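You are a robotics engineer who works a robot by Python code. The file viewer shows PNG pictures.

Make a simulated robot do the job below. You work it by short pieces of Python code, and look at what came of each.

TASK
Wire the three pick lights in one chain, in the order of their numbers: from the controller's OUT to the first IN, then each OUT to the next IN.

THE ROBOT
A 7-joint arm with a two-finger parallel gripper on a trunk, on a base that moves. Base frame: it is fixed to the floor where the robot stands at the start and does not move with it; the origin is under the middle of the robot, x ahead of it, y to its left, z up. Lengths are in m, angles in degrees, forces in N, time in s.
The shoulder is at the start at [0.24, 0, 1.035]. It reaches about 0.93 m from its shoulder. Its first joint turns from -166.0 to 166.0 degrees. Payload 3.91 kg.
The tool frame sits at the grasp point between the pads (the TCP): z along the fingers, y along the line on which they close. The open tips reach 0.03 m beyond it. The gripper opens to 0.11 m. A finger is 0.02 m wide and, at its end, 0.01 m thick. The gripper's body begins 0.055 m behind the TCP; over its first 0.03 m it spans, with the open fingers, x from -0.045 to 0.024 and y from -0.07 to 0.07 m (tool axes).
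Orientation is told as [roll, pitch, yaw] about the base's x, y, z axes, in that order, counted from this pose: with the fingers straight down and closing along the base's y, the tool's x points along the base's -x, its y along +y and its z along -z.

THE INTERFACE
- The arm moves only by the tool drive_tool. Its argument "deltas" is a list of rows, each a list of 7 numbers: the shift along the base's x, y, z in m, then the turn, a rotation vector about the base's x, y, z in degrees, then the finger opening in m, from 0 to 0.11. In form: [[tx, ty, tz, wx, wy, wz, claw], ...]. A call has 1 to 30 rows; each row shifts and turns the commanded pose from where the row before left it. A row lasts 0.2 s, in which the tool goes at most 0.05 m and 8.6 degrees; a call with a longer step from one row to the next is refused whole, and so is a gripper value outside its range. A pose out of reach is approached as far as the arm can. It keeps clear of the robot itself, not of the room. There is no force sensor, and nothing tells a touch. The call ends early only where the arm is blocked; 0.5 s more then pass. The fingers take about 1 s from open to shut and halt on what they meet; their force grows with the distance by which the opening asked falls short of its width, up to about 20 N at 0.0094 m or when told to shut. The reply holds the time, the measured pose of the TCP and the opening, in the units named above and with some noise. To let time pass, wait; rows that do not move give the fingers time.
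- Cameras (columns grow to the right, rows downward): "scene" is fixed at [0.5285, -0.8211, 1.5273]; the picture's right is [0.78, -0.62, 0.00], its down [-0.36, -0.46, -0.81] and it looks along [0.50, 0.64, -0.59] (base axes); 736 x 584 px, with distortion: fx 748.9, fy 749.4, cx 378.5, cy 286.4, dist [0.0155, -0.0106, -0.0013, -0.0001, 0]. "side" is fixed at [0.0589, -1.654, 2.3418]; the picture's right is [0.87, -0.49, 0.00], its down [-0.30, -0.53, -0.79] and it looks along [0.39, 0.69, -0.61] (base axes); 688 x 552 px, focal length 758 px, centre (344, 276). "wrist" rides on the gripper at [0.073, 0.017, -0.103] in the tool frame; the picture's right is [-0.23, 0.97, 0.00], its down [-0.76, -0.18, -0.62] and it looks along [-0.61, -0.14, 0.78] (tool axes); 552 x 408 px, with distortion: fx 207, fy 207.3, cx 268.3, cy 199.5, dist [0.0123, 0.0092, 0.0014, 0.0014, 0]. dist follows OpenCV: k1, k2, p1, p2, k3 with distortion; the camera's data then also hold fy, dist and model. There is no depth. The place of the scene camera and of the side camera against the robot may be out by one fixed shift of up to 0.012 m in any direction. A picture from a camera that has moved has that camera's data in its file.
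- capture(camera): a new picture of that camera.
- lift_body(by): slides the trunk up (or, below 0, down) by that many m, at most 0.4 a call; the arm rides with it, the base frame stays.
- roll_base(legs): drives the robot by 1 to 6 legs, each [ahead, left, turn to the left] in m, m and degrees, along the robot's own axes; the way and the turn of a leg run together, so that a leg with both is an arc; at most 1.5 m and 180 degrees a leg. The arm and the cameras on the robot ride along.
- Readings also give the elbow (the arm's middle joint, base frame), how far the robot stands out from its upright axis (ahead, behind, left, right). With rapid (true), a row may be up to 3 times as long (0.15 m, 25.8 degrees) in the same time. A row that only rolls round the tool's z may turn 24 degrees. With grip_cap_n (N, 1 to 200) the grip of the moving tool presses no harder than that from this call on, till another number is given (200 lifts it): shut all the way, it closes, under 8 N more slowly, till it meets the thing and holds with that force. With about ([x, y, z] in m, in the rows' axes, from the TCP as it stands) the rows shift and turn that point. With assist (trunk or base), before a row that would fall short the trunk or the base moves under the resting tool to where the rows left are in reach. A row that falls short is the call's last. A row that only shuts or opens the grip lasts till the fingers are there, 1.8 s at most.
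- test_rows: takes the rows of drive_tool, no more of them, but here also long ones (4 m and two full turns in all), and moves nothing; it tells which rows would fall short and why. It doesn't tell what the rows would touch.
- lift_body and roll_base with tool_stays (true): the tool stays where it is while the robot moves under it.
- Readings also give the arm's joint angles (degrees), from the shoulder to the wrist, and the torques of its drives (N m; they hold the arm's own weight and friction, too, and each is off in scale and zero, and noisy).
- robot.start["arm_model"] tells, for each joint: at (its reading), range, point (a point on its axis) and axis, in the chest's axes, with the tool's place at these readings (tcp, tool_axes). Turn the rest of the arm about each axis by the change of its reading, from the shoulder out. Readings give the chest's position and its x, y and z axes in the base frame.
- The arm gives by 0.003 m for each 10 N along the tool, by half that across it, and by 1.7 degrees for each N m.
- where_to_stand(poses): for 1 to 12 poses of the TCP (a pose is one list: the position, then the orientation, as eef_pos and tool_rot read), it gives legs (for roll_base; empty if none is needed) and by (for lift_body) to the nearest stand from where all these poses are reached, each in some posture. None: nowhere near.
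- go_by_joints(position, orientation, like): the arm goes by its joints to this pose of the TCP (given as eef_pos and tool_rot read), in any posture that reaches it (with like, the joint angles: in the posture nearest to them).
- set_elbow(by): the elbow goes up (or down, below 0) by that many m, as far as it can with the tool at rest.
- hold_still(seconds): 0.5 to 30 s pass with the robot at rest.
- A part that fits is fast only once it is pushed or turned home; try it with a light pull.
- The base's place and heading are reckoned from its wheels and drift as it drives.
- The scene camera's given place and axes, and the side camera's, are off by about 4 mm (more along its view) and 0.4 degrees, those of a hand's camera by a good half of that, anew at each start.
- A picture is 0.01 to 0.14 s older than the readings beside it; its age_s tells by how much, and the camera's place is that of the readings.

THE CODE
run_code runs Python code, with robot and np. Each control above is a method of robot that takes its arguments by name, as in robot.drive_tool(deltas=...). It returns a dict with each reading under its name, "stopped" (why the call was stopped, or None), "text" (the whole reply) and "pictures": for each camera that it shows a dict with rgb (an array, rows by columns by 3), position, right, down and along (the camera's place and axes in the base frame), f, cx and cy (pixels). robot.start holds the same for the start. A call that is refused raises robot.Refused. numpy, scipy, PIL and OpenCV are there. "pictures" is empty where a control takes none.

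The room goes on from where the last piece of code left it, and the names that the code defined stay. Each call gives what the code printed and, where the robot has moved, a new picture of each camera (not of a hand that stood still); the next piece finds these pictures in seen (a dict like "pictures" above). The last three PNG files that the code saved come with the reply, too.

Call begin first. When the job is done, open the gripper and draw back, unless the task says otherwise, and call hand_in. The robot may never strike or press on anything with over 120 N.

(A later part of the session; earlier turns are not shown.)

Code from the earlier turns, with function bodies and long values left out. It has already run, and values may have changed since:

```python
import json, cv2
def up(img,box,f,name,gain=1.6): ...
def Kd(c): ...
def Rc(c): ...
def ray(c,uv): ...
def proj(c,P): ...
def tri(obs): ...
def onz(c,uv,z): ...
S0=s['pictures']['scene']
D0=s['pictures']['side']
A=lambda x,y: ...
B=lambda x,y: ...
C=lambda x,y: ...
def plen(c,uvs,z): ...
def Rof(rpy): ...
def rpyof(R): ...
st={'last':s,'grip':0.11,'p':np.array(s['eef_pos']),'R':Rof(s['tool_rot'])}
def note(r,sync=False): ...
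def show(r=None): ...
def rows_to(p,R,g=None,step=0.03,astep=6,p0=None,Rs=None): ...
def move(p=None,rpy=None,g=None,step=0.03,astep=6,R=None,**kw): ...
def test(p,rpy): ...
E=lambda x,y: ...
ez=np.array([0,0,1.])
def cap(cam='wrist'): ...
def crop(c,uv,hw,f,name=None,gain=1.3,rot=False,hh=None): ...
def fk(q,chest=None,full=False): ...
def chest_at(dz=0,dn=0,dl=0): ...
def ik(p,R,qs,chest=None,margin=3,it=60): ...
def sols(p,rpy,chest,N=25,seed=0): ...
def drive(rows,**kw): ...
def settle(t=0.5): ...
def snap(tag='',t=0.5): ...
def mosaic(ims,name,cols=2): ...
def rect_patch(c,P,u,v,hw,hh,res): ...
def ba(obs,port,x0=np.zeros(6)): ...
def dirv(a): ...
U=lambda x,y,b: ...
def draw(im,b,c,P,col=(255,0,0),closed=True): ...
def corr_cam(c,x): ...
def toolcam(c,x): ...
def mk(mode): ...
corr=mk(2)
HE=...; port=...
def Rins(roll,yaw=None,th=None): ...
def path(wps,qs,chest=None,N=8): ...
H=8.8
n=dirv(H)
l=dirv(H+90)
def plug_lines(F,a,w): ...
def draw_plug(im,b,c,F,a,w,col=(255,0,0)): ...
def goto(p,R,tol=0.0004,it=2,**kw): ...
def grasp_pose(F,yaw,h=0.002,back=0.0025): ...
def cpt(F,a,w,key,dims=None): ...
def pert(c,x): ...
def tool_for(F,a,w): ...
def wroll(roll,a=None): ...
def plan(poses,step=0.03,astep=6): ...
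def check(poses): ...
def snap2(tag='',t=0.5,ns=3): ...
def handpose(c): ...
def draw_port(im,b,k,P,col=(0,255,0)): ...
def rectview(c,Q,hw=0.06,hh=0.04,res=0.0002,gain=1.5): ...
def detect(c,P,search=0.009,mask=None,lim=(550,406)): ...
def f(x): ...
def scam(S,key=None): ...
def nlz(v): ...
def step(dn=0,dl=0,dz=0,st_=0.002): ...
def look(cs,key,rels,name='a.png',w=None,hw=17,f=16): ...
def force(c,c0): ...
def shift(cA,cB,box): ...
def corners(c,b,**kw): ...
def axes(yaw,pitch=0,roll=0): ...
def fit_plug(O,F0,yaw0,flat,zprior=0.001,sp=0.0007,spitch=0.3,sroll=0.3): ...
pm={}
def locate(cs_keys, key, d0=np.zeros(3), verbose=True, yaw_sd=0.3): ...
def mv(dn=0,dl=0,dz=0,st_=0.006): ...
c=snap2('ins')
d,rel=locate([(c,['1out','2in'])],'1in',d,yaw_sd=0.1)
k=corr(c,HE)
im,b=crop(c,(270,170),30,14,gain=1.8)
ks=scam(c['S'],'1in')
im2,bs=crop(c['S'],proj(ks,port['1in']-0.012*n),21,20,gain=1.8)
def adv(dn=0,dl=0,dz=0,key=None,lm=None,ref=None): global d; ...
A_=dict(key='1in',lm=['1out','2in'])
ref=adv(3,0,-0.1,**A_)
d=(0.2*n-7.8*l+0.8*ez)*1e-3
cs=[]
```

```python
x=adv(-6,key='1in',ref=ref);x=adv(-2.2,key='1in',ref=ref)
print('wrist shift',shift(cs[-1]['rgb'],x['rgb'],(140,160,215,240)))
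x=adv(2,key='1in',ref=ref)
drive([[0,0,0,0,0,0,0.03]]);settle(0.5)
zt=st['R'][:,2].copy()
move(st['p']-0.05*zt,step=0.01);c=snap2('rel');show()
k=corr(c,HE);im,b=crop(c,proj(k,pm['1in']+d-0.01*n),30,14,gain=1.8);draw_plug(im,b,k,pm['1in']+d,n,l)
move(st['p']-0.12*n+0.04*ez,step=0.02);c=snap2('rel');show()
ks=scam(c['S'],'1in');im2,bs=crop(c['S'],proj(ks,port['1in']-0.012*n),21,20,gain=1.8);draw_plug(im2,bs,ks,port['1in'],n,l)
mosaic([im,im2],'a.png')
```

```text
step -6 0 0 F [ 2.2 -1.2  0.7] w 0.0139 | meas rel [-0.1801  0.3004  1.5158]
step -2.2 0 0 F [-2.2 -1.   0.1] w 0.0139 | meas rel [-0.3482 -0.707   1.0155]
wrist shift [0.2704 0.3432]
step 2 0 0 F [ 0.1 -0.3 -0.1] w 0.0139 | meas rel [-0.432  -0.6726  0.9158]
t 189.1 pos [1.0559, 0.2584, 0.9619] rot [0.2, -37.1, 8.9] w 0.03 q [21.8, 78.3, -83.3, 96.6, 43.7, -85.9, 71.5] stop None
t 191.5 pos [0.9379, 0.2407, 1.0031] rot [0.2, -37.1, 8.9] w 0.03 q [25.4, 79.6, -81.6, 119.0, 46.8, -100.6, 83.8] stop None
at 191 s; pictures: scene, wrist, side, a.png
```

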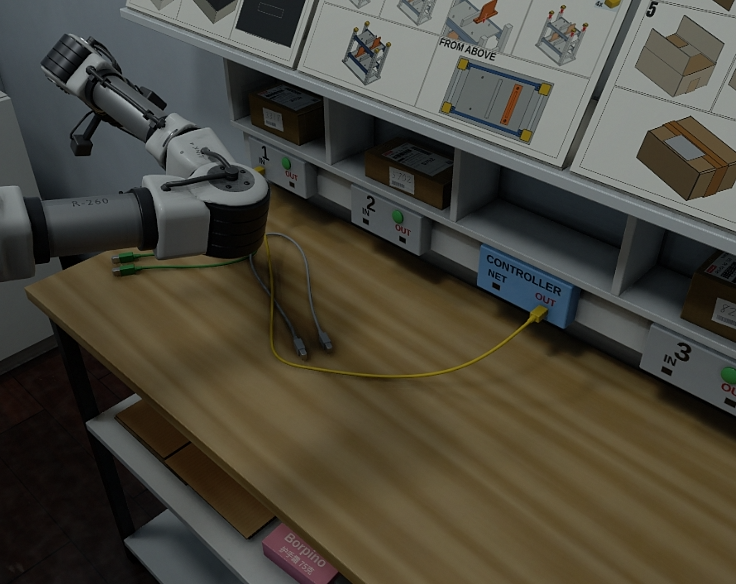

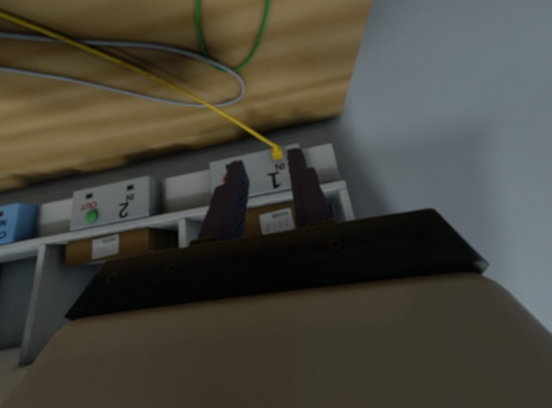

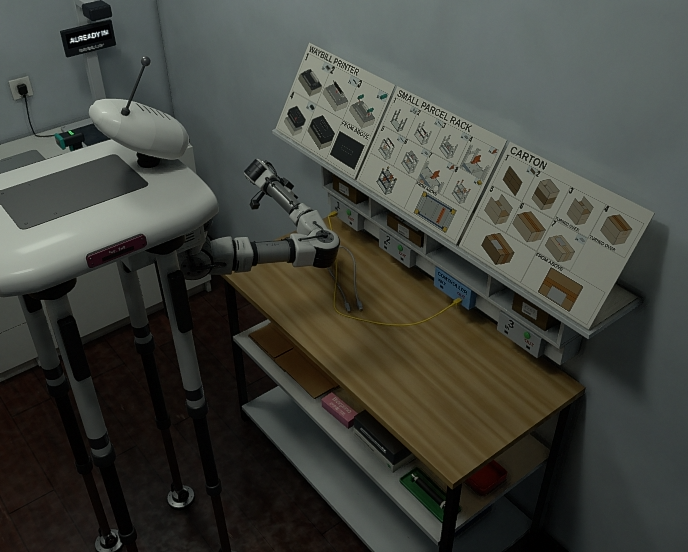

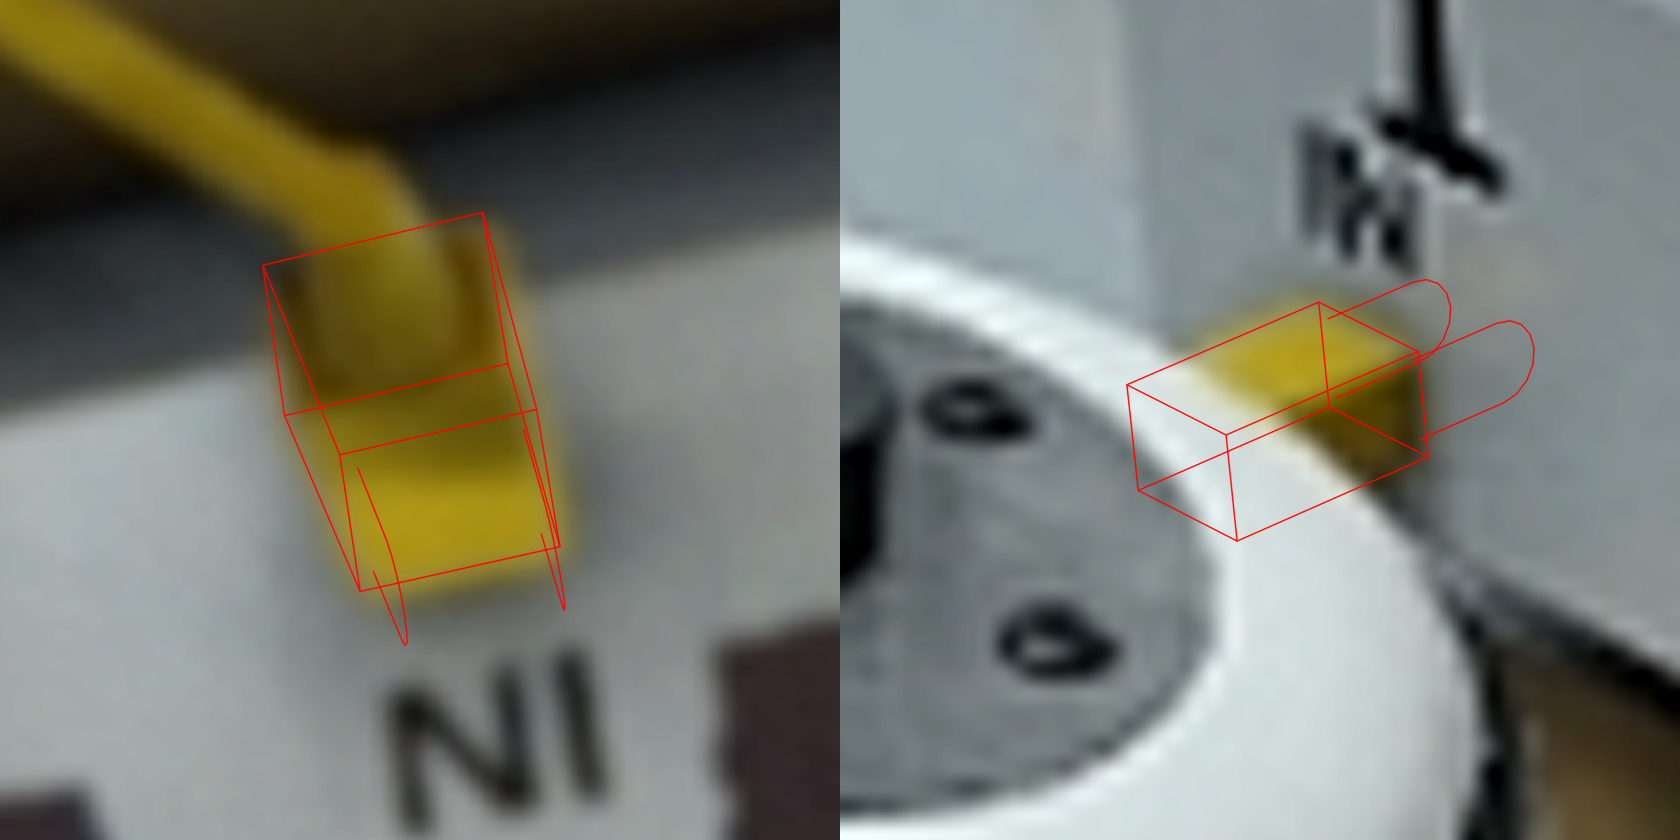

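```python
cY=c
G=np.array([0.845,0.295,0.79])
ps=[(np.array([0.92,0.24,0.98]),Rof([0,-15,60])),(np.array([0.87,0.28,0.93]),Rof([0,-5,120])),(np.r_[G[:2],0.885],Rof([0,-5,156]))]
print(check(ps));drive(plan(ps));c=snap2('g');show();print(st['last']['elbow'])
k=corr(c,HE);im,b=crop(c,proj(k,G),50,9,'a.png',gain=1.5);print(b)
def scam_now(S,key=None):
    k=scam(S,key);k['position']=k['position']+d;return k
def ymask(rgb):
    h=cv2.cvtColor(rgb,cv2.COLOR_RGB2HSV);return ((h[...,0]>=22)&(h[...,0]<=32)&(h[...,1]>175)&(h[...,2]>45))
def cable3d(cams,box,res=0.003,maskf=ymask):
    g=np.stack(np.meshgrid(*[np.arange(a,b_,res) for a,b_ in box],indexing='ij'),-1).reshape(-1,3)
    X=g[:,0:1]*n+g[:,1:2]*l+g[:,2:3]*ez;ok=np.ones(len(X),bool)
    for k in cams:
        m=cv2.dilate(maskf(k['rgb']).astype(np.uint8),np.ones((3,3)))
        q=(X-k['position'])@Rc(k).T;ok&=q[:,2]>0.02
        idx=np.where(ok)[0]
        if len(idx)<2: return g[:0]
        uv=np.round(proj(k,X[idx])).astype(int);ins=(uv[:,0]>=0)&(uv[:,0]<m.shape[1])&(uv[:,1]>=0)&(uv[:,1]<m.shape[0])
        v=np.zeros(len(idx),bool);v[ins]=m[uv[ins,1],uv[ins,0]]>0;ok[idx]=v
    return g[ok]
Pq=cable3d([scam_now(cY['S']),corr(cY,HE)],[(0.85,1.12),(-0.25,0.12),(0.78,0.92)])
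for l0 in np.arange(-0.24,0.12,0.03):
    q=Pq[(Pq[:,1]>=l0)&(Pq[:,1]<l0+0.01)]
    if len(q): print(round(l0,2),q.mean(axis=0),q.std(axis=0))
```

```text
every row is in reach
t 197.8 pos [0.8451, 0.2924, 0.8841] rot [0.3, -5.1, 156.0] w 0.03 q [16.3, 78.9, -90.1, 101.9, 83.8, -90.0, -62.4] stop None
[0.8496, -0.0761, 1.0824]
(211, 75, 9)
-0.12 [ 0.9742 -0.1152  0.7855] [0.0032 0.0025 0.0031]
-0.09 [ 1.0003 -0.0848  0.7906] [0.003  0.0024 0.0037]
-0.06 [ 1.0245 -0.0548  0.7981] [0.003  0.0024 0.0037]
-0.03 [ 1.0455 -0.025   0.8099] [0.0039 0.0023 0.0046]
0.0 [1.065  0.0043 0.8245] [0.0042 0.0024 0.0031]
at 198 s; pictures: scene, wrist, side, a.png
```

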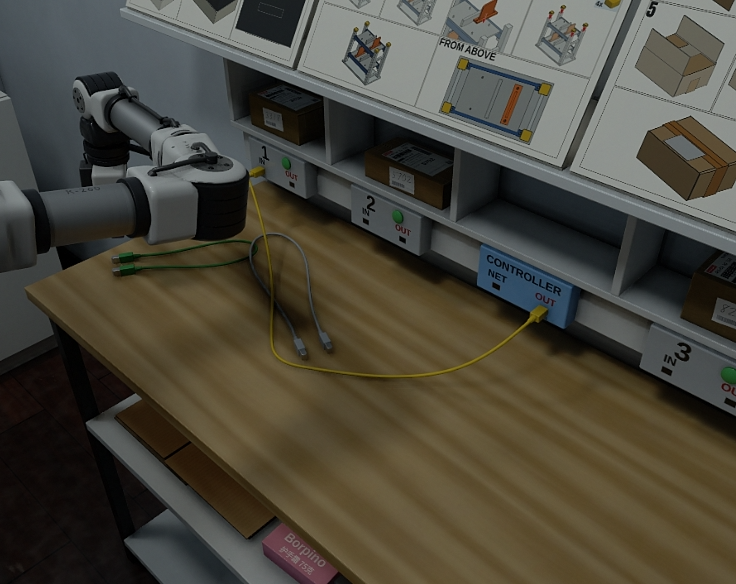

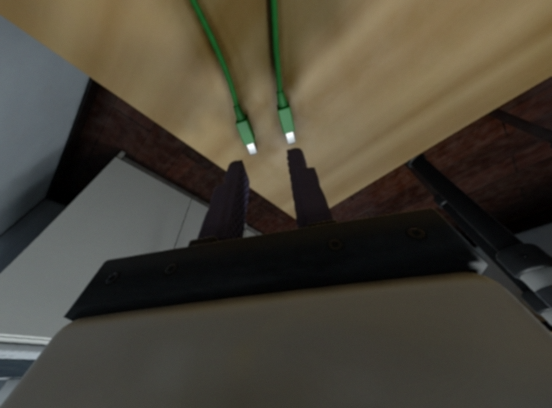

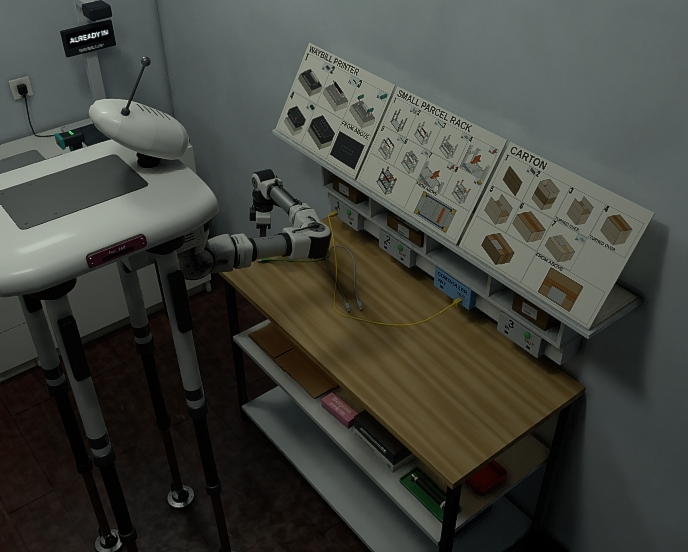

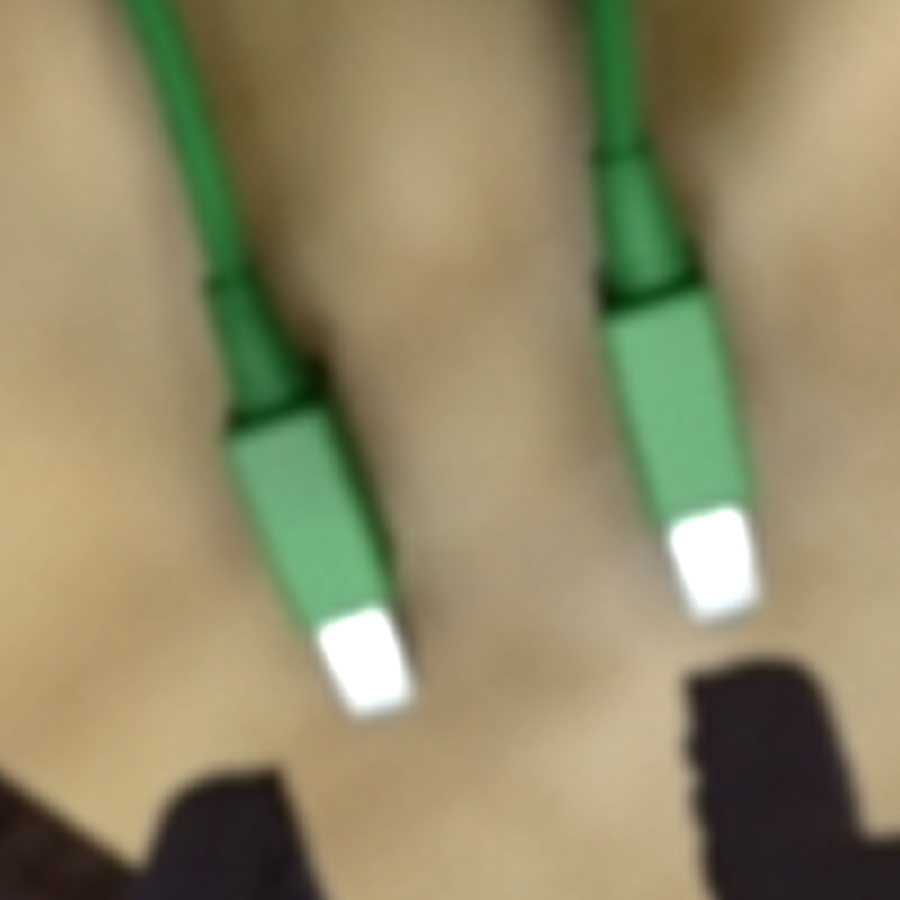

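```python
O=corners(c,b,rR=(228,440),rL=(325,408),fR=(305,632),fL=(393,603))
F,yaw,_=fit_plug(O,G,156,False)
print('cabinet base',nlz(onz(D0,(210,291),0)),nlz(onz(D0,(10,385),0)),nlz(onz(S0,(60,343),0)),nlz(onz(S0,(0,375),0)))
print('chest',nlz(np.array(st['last']['chest position'])))
qn=st['last']['joint angles']
hand={'F':np.array([-0.0074,0.0004,0.0383]),'a':np.array([-0.787,0,0.617]),'w':np.array([-0.617,0,-0.787])}
def W_(nn,ll,zz,yaw_,roll=0): return tool_for(nn*n+ll*l+zz*ez,dirv(yaw_),wroll(roll,dirv(yaw_)))
for dn,dl in [(0,0),(0.03,0.1),(0.03,0.2),(0.0,0.2)]:
    wp=[(st['p'],st['R']),W_(0.87,0.17,0.79,156),W_(0.83,0.195,0.82,156),W_(0.88,0.1,0.89,100),W_(0.97,-0.03,0.9,45),W_(1.05,-0.165,0.9,H),W_(1.06,-0.165,0.9,H,-45),W_(1.06,-0.165,0.9,H,-90),W_(1.14,-0.165,0.894,H,-90)]
    print(dn,dl)
    for o in path(wp,qn,chest_at(0,dn,dl),N=5): print('   ',*o)
```

```text
F [0.8397 0.3137 0.7887] ypr [158.9875  -0.0098  -0.0117] rms 0.3371161240304912 last view shift [-0.      0.      0.1099]
cabinet base [1.0869 1.0268 0.    ] [0.0976 1.0039 0.    ] [1.0382 1.0666 0.    ] [0.8437 1.06   0.    ]
chest [ 0.3787 -0.1342  1.1521]
0 0
    [ 19.  64. -86.  81. 102. -88. -88.] 0.0 [ 0.8186 -0.087   0.9951]
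    [ 19.  64. -86.  90. 102. -86. -79.] 0.0002 [ 0.8201 -0.0871  0.9984]
    [ 50.  64. -87. 120.  84. -71. -26.] 0.0002 [ 0.7589 -0.2502  0.9952]
    [ 64.  62. -88. 129.  53. -74.  24.] 0.0002 [ 0.7019 -0.3035  0.9832]
    [ 64.  61. -83. 120.  39. -83.  46.] 0.0002 [ 0.7008 -0.3029  0.9811]
    [  45.   76.  -99.  114.   20. -106.   46.] 0.0002 [ 0.7935 -0.2396  1.0574]
    [  10.  101. -144.  100.   43. -112.   63.] 0.0154 [ 0.8529 -0.0484  1.1937]
    [   8.   97. -144.   82.   39. -104.   53.] 0.0154 [ 0.8543 -0.0358  1.1671]
0.03 0.1
    [ 37.  64. -92.  95. 102. -90. -89.] 0.0 [ 0.807  -0.0813  0.9906]
    [ 37.  64. -92. 104. 102. -88. -80.] 0.0002 [ 0.808  -0.0827  0.9934]
    [ 68.  65. -90. 127.  91. -73. -36.] 0.0002 [ 0.6998 -0.2224  0.998 ]
    [ 83.  64. -91. 133.  63. -70.  10.] 0.0002 [ 0.6281 -0.2586  0.9922]
    [ 80.  63. -85. 122.  46. -77.  36.] 0.0002 [ 0.6424 -0.2507  0.989 ]
    [  62.   76. -101.  122.   16.  -99.   40.] 0.0002 [ 0.7392 -0.2183  1.0559]
    [  44.   82. -124.  110.   -3. -112.   34.] 0.0521 [ 0.8121 -0.141   1.0839]
    [  40.   76. -116.   94.   -8. -109.   26.] 0.0521 [ 0.8177 -0.1156  1.0527]
0.03 0.2
    [ 50.  66. -96.  99. 103. -93. -97.] 0.0002 [ 0.7602 -0.0509  1.0029]
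    [ 52.  67. -96. 109. 104. -92. -89.] 0.0002 [ 0.7558 -0.0589  1.0056]
    [ 81.  68. -91. 124. 100. -77. -51.] 0.0002 [ 0.6244 -0.1668  1.0167]
    [ 93.  69. -90. 126.  76. -64.  -6.] 0.0002 [ 0.5575 -0.1898  1.0225]
    [ 88.  69. -86. 114.  57. -66.  24.] 0.0002 [ 0.5887 -0.1831  1.025 ]
    [  75.   78. -102.  119.   17.  -86.   34.] 0.0002 [ 0.6637 -0.1667  1.0714]
    [  58.   83. -125.  110.  -10. -108.   31.] 0.0002 [ 0.7436 -0.1113  1.0894]
    [  50.   81. -121.   94.   -7. -100.   30.] 0.0002 [ 0.7757 -0.0715  1.0788]
0.0 0.2
    [  46.   67.  -94.   92.  104.  -95. -100.] 0.0001 [ 0.7446 -0.0381  1.0074]
    [ 48.  67. -93. 102. 105. -93. -91.] 0.0002 [ 0.739  -0.0488  1.0099]
    [ 77.  68. -89. 118. 101. -77. -53.] 0.0002 [ 0.6185 -0.161   1.0185]
    [ 88.  69. -89. 121.  77. -63.  -7.] 0.0002 [ 0.5562 -0.189   1.0262]
    [ 83.  70. -85. 108.  57. -65.  24.] 0.0002 [ 0.5864 -0.181   1.0319]
    [  71.   79. -101.  114.   19.  -84.   35.] 0.0002 [ 0.6567 -0.1594  1.0782]
    [  55.   84. -124.  105.   -7. -105.   32.] 0.0002 [ 0.7292 -0.1007  1.0926]
    [  46.   81. -120.   87.   -5.  -96.   31.] 0.0002 [ 0.7601 -0.0567  1.0806]
at 198 s; pictures: none, as the robot has not moved
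```

```python
cprev=c
r=robot.roll_base(legs=[[0.01,0.21,0]],tool_stays=True);r=settle();note(r,True);show();print(r['robot x, y, heading'],r['elbow'])
r=robot.set_elbow(by=0.06);r=settle();note(r,True);show();print(r['elbow'])
c=snap2('g');k=corr(c,HE);im,b=crop(c,proj(k,F),30,14,gain=1.5);im0=im.copy();draw_plug(im,b,k,F,dirv(yaw),ez);print(b);cA=c;bA=b
pg,Rg=grasp_pose(F,yaw,h=0.002)
ps=[(pg+0.05*ez,Rg),(pg+0.025*ez,Rg)];print(check(ps+[(pg,Rg)]))
drive(plan(ps));c=snap2('g');show();print(pg+0.025*ez,st['last']['elbow'])
k=corr(c,HE);im2,b=crop(c,proj(k,F),30,14,gain=1.5);im20=im2.copy();draw_plug(im2,b,k,F,dirv(yaw),ez);print(b)
mosaic([im0,im,im20,im2],'a.png')
```

```text
t 203.1 pos [0.8436, 0.288, 0.8851] rot [0.3, -5.1, 156.0] w 0.03 q [50.1, 79.3, -94.4, 120.9, 83.6, -90.9, -76.6] stop None
[0.2354, 0.1089, 8.2] [0.7573, -0.0654, 1.0848]
t 204.5 pos [0.8437, 0.288, 0.8851] rot [0.3, -5.1, 156.0] w 0.03 q [49.0, 88.0, -99.7, 120.8, 88.3, -81.8, -76.1] stop None
[0.7667, -0.0632, 1.1389]
(215, 111, 14)
every row is in reach
t 207.4 pos [0.8671, 0.3044, 0.8383] rot [0.0, -37.8, 158.8] w 0.03 q [44.0, 74.8, -98.6, 93.2, 111.5, -89.9, -102.0] stop None
[0.8666 0.3034 0.8388] [0.775, -0.0286, 1.0542]
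(235, 109, 14)
at 207 s; pictures: scene, wrist, side, a.png
```

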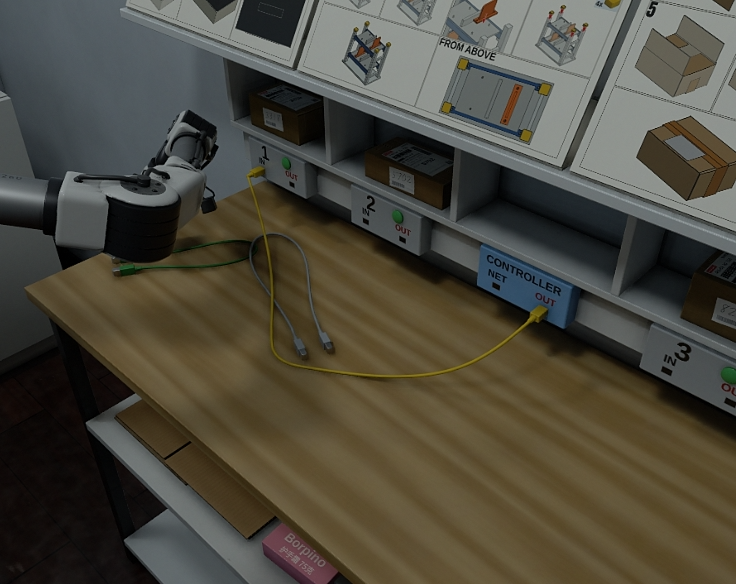

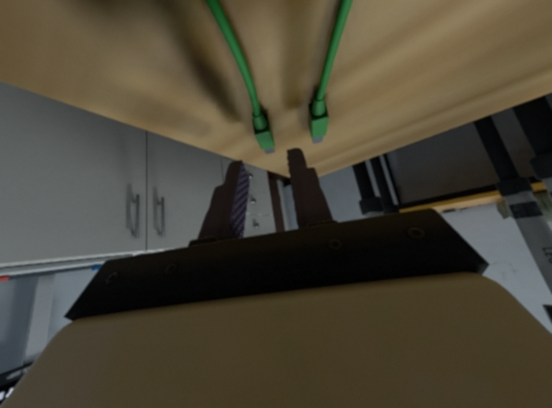

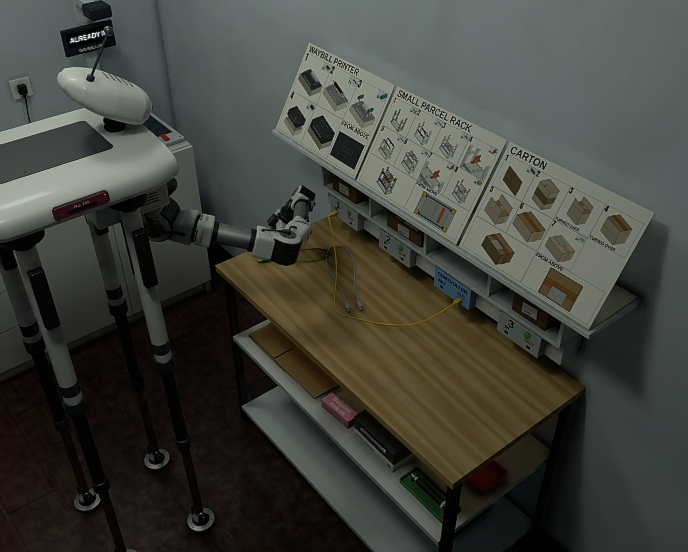

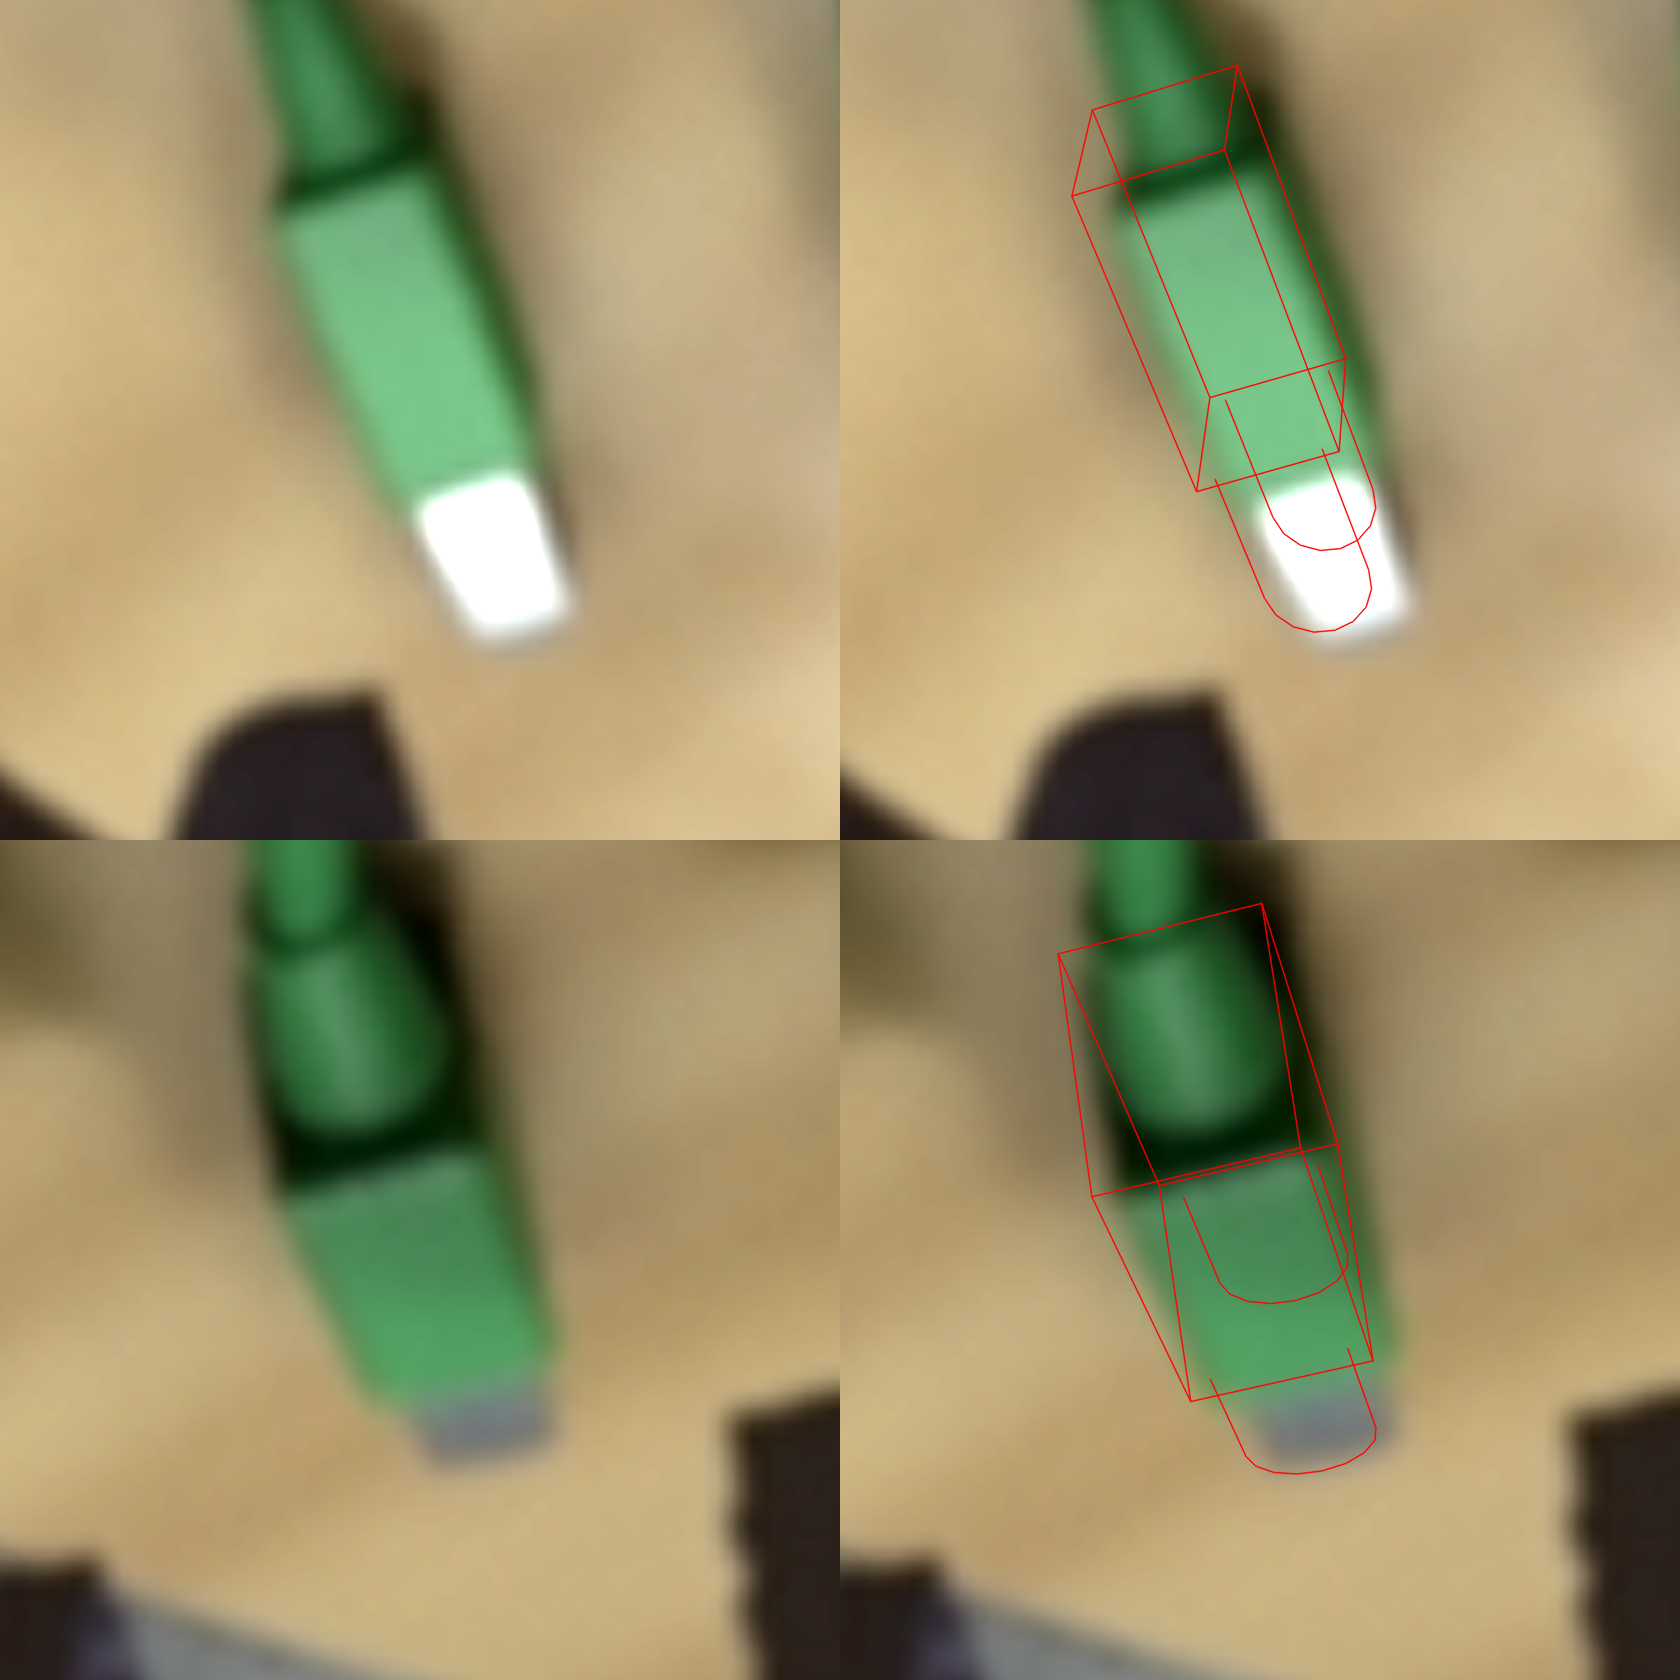

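```python
O=corners(cA,bA,rR=(273,212),rL=(425,163),fR=(395,520),fL=(540,472))+corners(c,b,rR=(277,362),rL=(485,308),fR=(375,573),fL=(560,525))
F,yaw,ht=fit_plug(O,F,yaw,False)
pg,Rg=grasp_pose(F,yaw,h=0.0017)
move(pg+(st['p']-c['eef'])*0.5,R=Rg,step=0.008);cB=snap2('g');show();print(pg,cB['tau'],c['tau'])
k=corr(cB,HE);im,bB=crop(cB,(266,165),30,14,gain=1.6);im0=im.copy();draw_plug(im,bB,k,F,dirv(yaw),ez);mosaic([im0,im],'a.png');print(bB)
```

```text
F [0.8379 0.3124 0.7893] ypr [159.4013   0.2064  -0.0615] rms 0.5865232283415104 last view shift [-0.5815 -0.3123  0.2711]
t 209.1 pos [0.8658, 0.3035, 0.8137] rot [0.0, -38.0, 159.4] w 0.03 q [43.9, 73.4, -100.6, 91.8, 110.0, -88.7, -104.0] stop None
[0.8649 0.3023 0.8135] [0.73, 17.27, 8.18, 2.62, 0.82, -0.19, -0.1] [0.93, 17.89, 8.34, 2.58, 0.81, -0.17, -0.13]
(236, 135, 14)
at 209 s; pictures: scene, wrist, side, a.png
```

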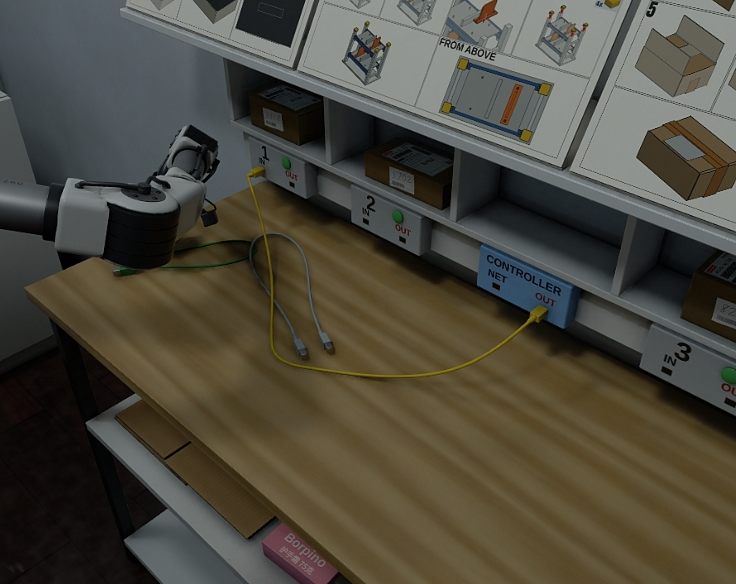

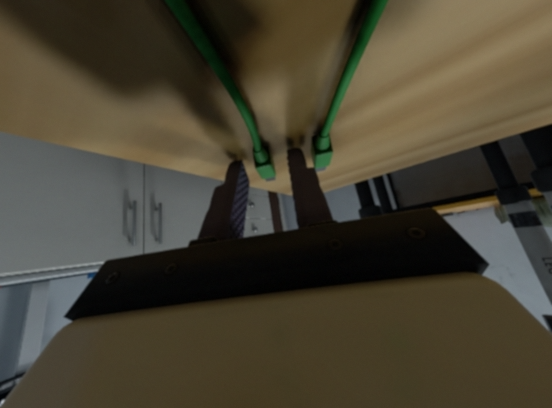

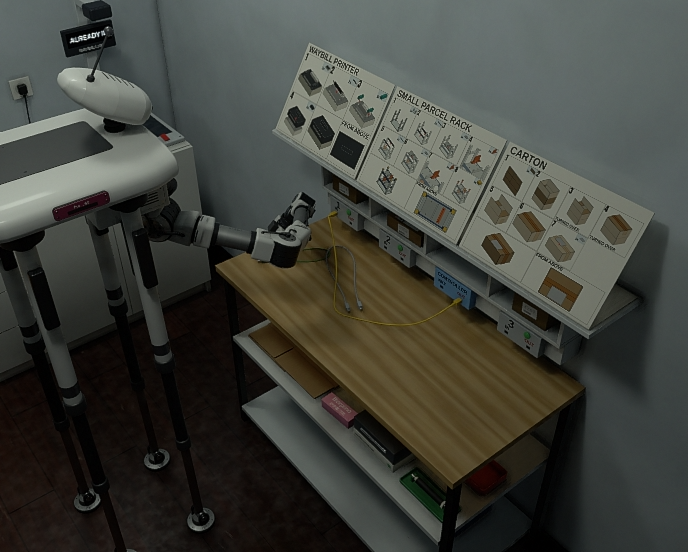

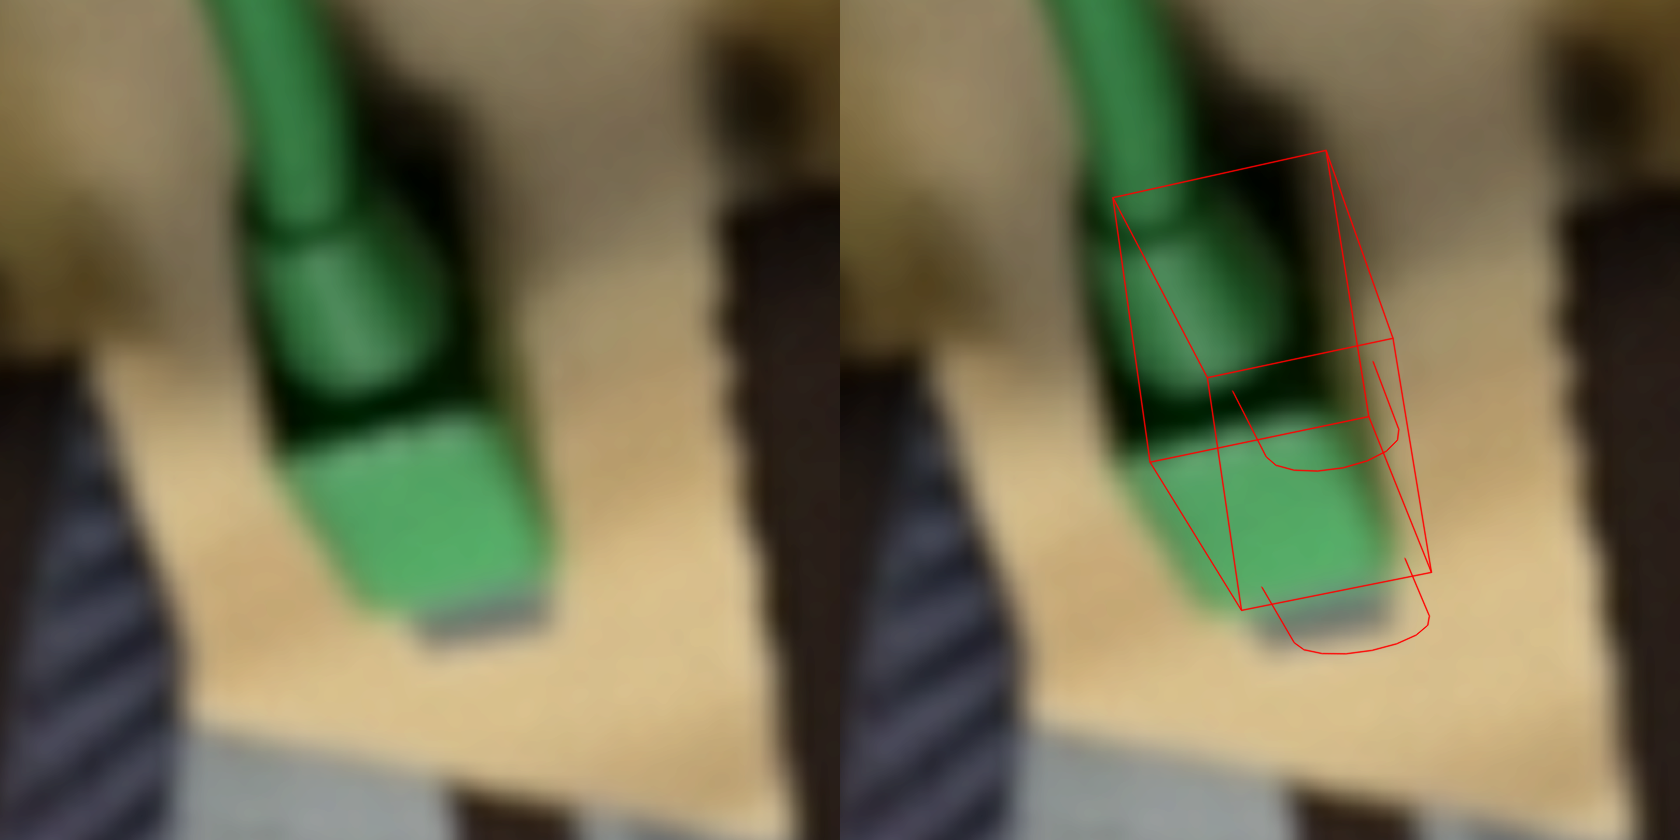

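```python
O+=corners(cB,bB,rR=(277,463),rL=(497,413),fR=(368,615),fL=(555,573))
F,yaw,ht=fit_plug(O,F,yaw,False);print(ht)
move(st['p']+st['R'][:,1]*(ht[0][1]-0.0004),g=0.016);r=drive([[0,0,0,0,0,0,0.0]]);cC=snap2('g');show()
hand={'F':ht[0]*np.array([1,0,1])+np.array([0,0.0004,0]),'a':ht[1]*np.array([1,0,1]),'w':ht[2]*np.array([1,0,1])}
move(st['p']+0.02*ez,step=0.01);move(st['p']+0.055*dirv(175)+0.01*ez,step=0.01);cD=snap2('g');show()
ims=[]
for x in (cC,cD):
    im,b=crop(x,(266,165),24,12,gain=1.8);ims.append(im.copy());draw_plug(im,b,corr(x,HE),*handpose(x));ims.append(im)
mosaic(ims,'a.png',2);print(b)
```

```text
F [0.8381 0.313  0.7892] ypr [159.0561   0.2247  -0.1112] rms 0.5985875095455041 last view shift [-0.5079 -0.8765  0.0578]
(array([-0.0078, -0.0002,  0.0373]), array([-0.7904, -0.0066,  0.6125]), array([-0.6125,  0.0024, -0.7904]))
t 211.0 pos [0.8664, 0.3043, 0.8137] rot [-0.1, -37.9, 159.4] w 0.0108 q [43.7, 73.4, -100.5, 91.6, 110.1, -88.7, -104.0] stop None
t 214.1 pos [0.8107, 0.3085, 0.8444] rot [-0.1, -37.9, 159.4] w 0.0108 q [48.5, 74.6, -100.7, 105.2, 110.2, -86.7, -95.4] stop None
(242, 141, 12)
at 214 s; pictures: scene, wrist, side, a.png
```

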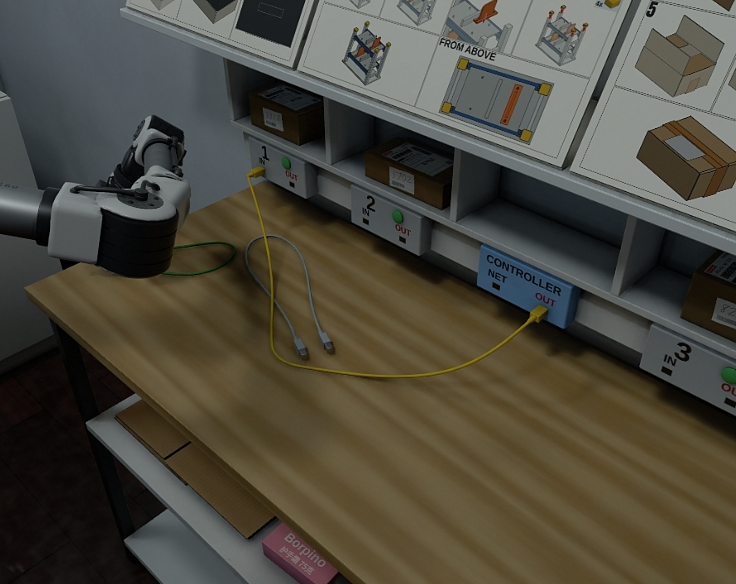

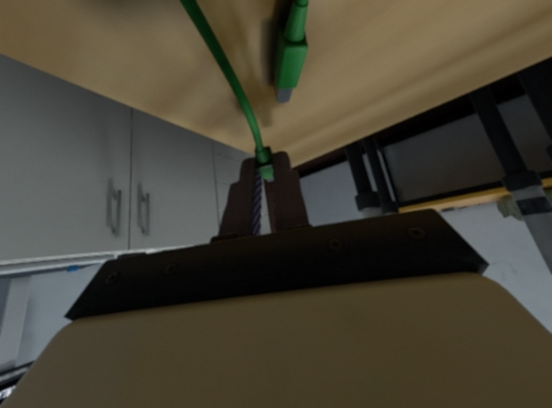

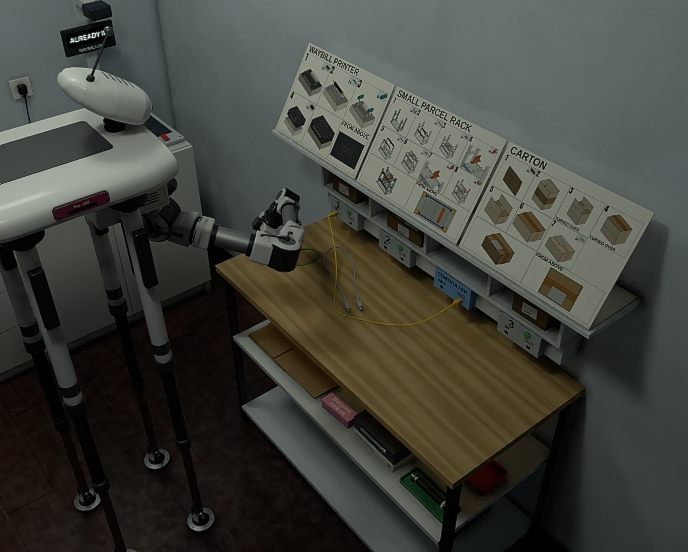

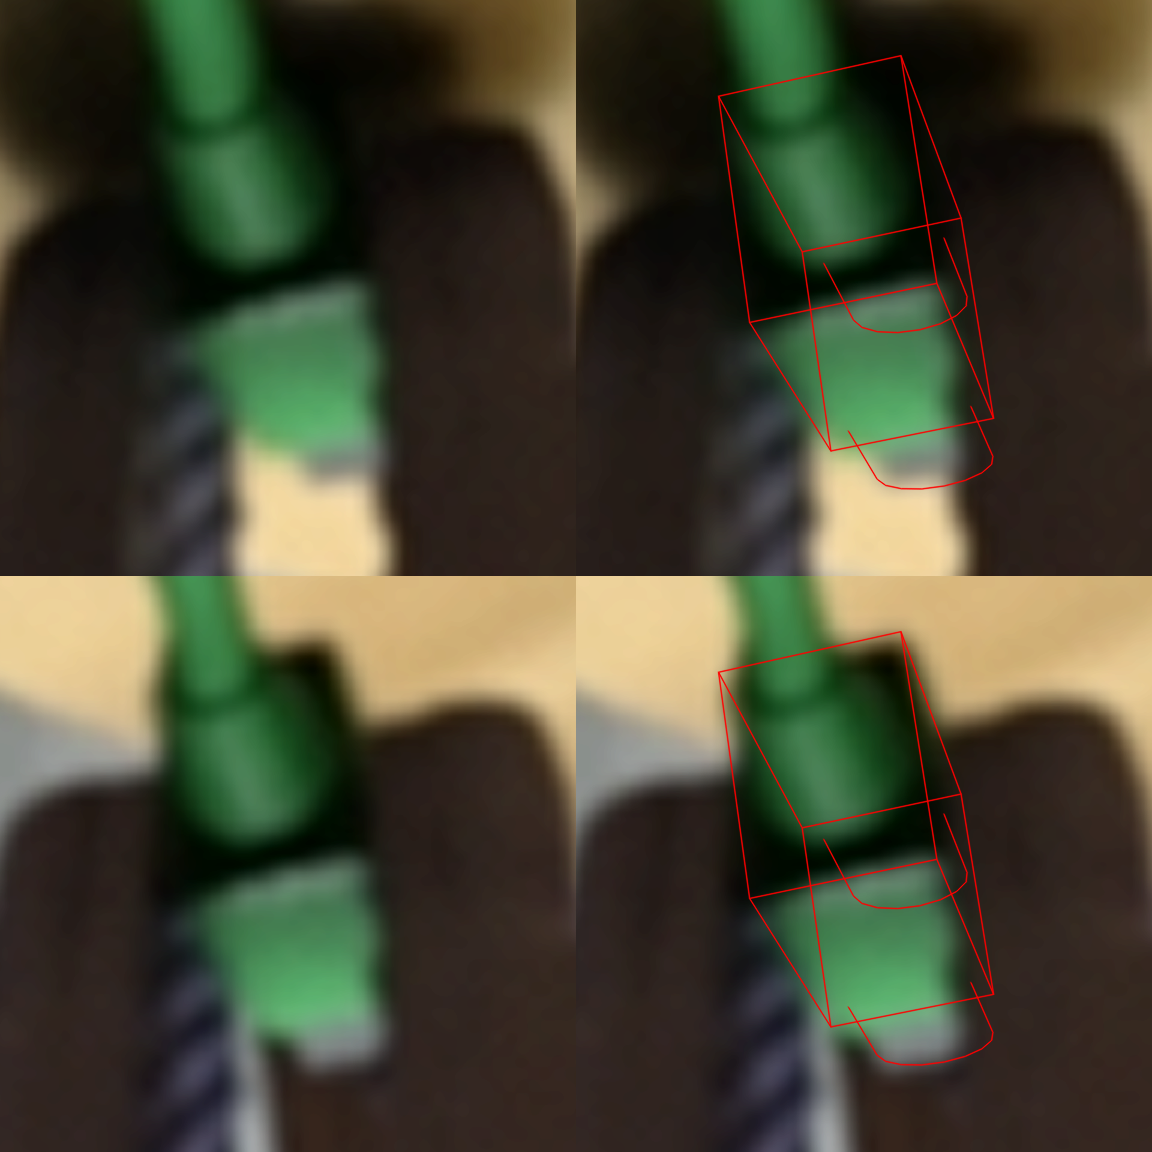

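```python
def watch(ctr=(300,280),hw=90,f=4,sctr=(230,300),shw=180):
    Dd=cap('side');Ss=cap('scene')
    a=crop(Dd,ctr,hw,f,gain=1.7)[0];b_=cv2.resize(crop(Ss,sctr,shw,2,gain=1.7)[0],(a.shape[1],a.shape[0]));return [a,b_]
ims=[]
ps=[W_(0.85,0.15,0.87,135),W_(0.89,0.09,0.90,100)];print(check(ps));drive(plan(ps,step=0.012,astep=4));settle();ims+=watch();show()
ps=[W_(0.95,0.0,0.91,55)];print(check(ps));drive(plan(ps,step=0.012,astep=4));settle();ims+=watch();show()
mosaic(ims,'a.png')
```

```text
every row is in reach
t 218.2 pos [0.8721, 0.1983, 0.925] rot [0.1, -37.7, 100.0] w 0.0108 q [77.5, 79.8, -94.5, 118.0, 109.7, -68.1, -56.9] stop None
every row is in reach
t 221.4 pos [0.9234, 0.122, 0.9347] rot [0.0, -37.7, 55.2] w 0.0109 q [88.6, 85.2, -97.3, 123.5, 91.2, -49.8, -15.2] stop None
at 221 s; pictures: scene, wrist, side, a.png
```

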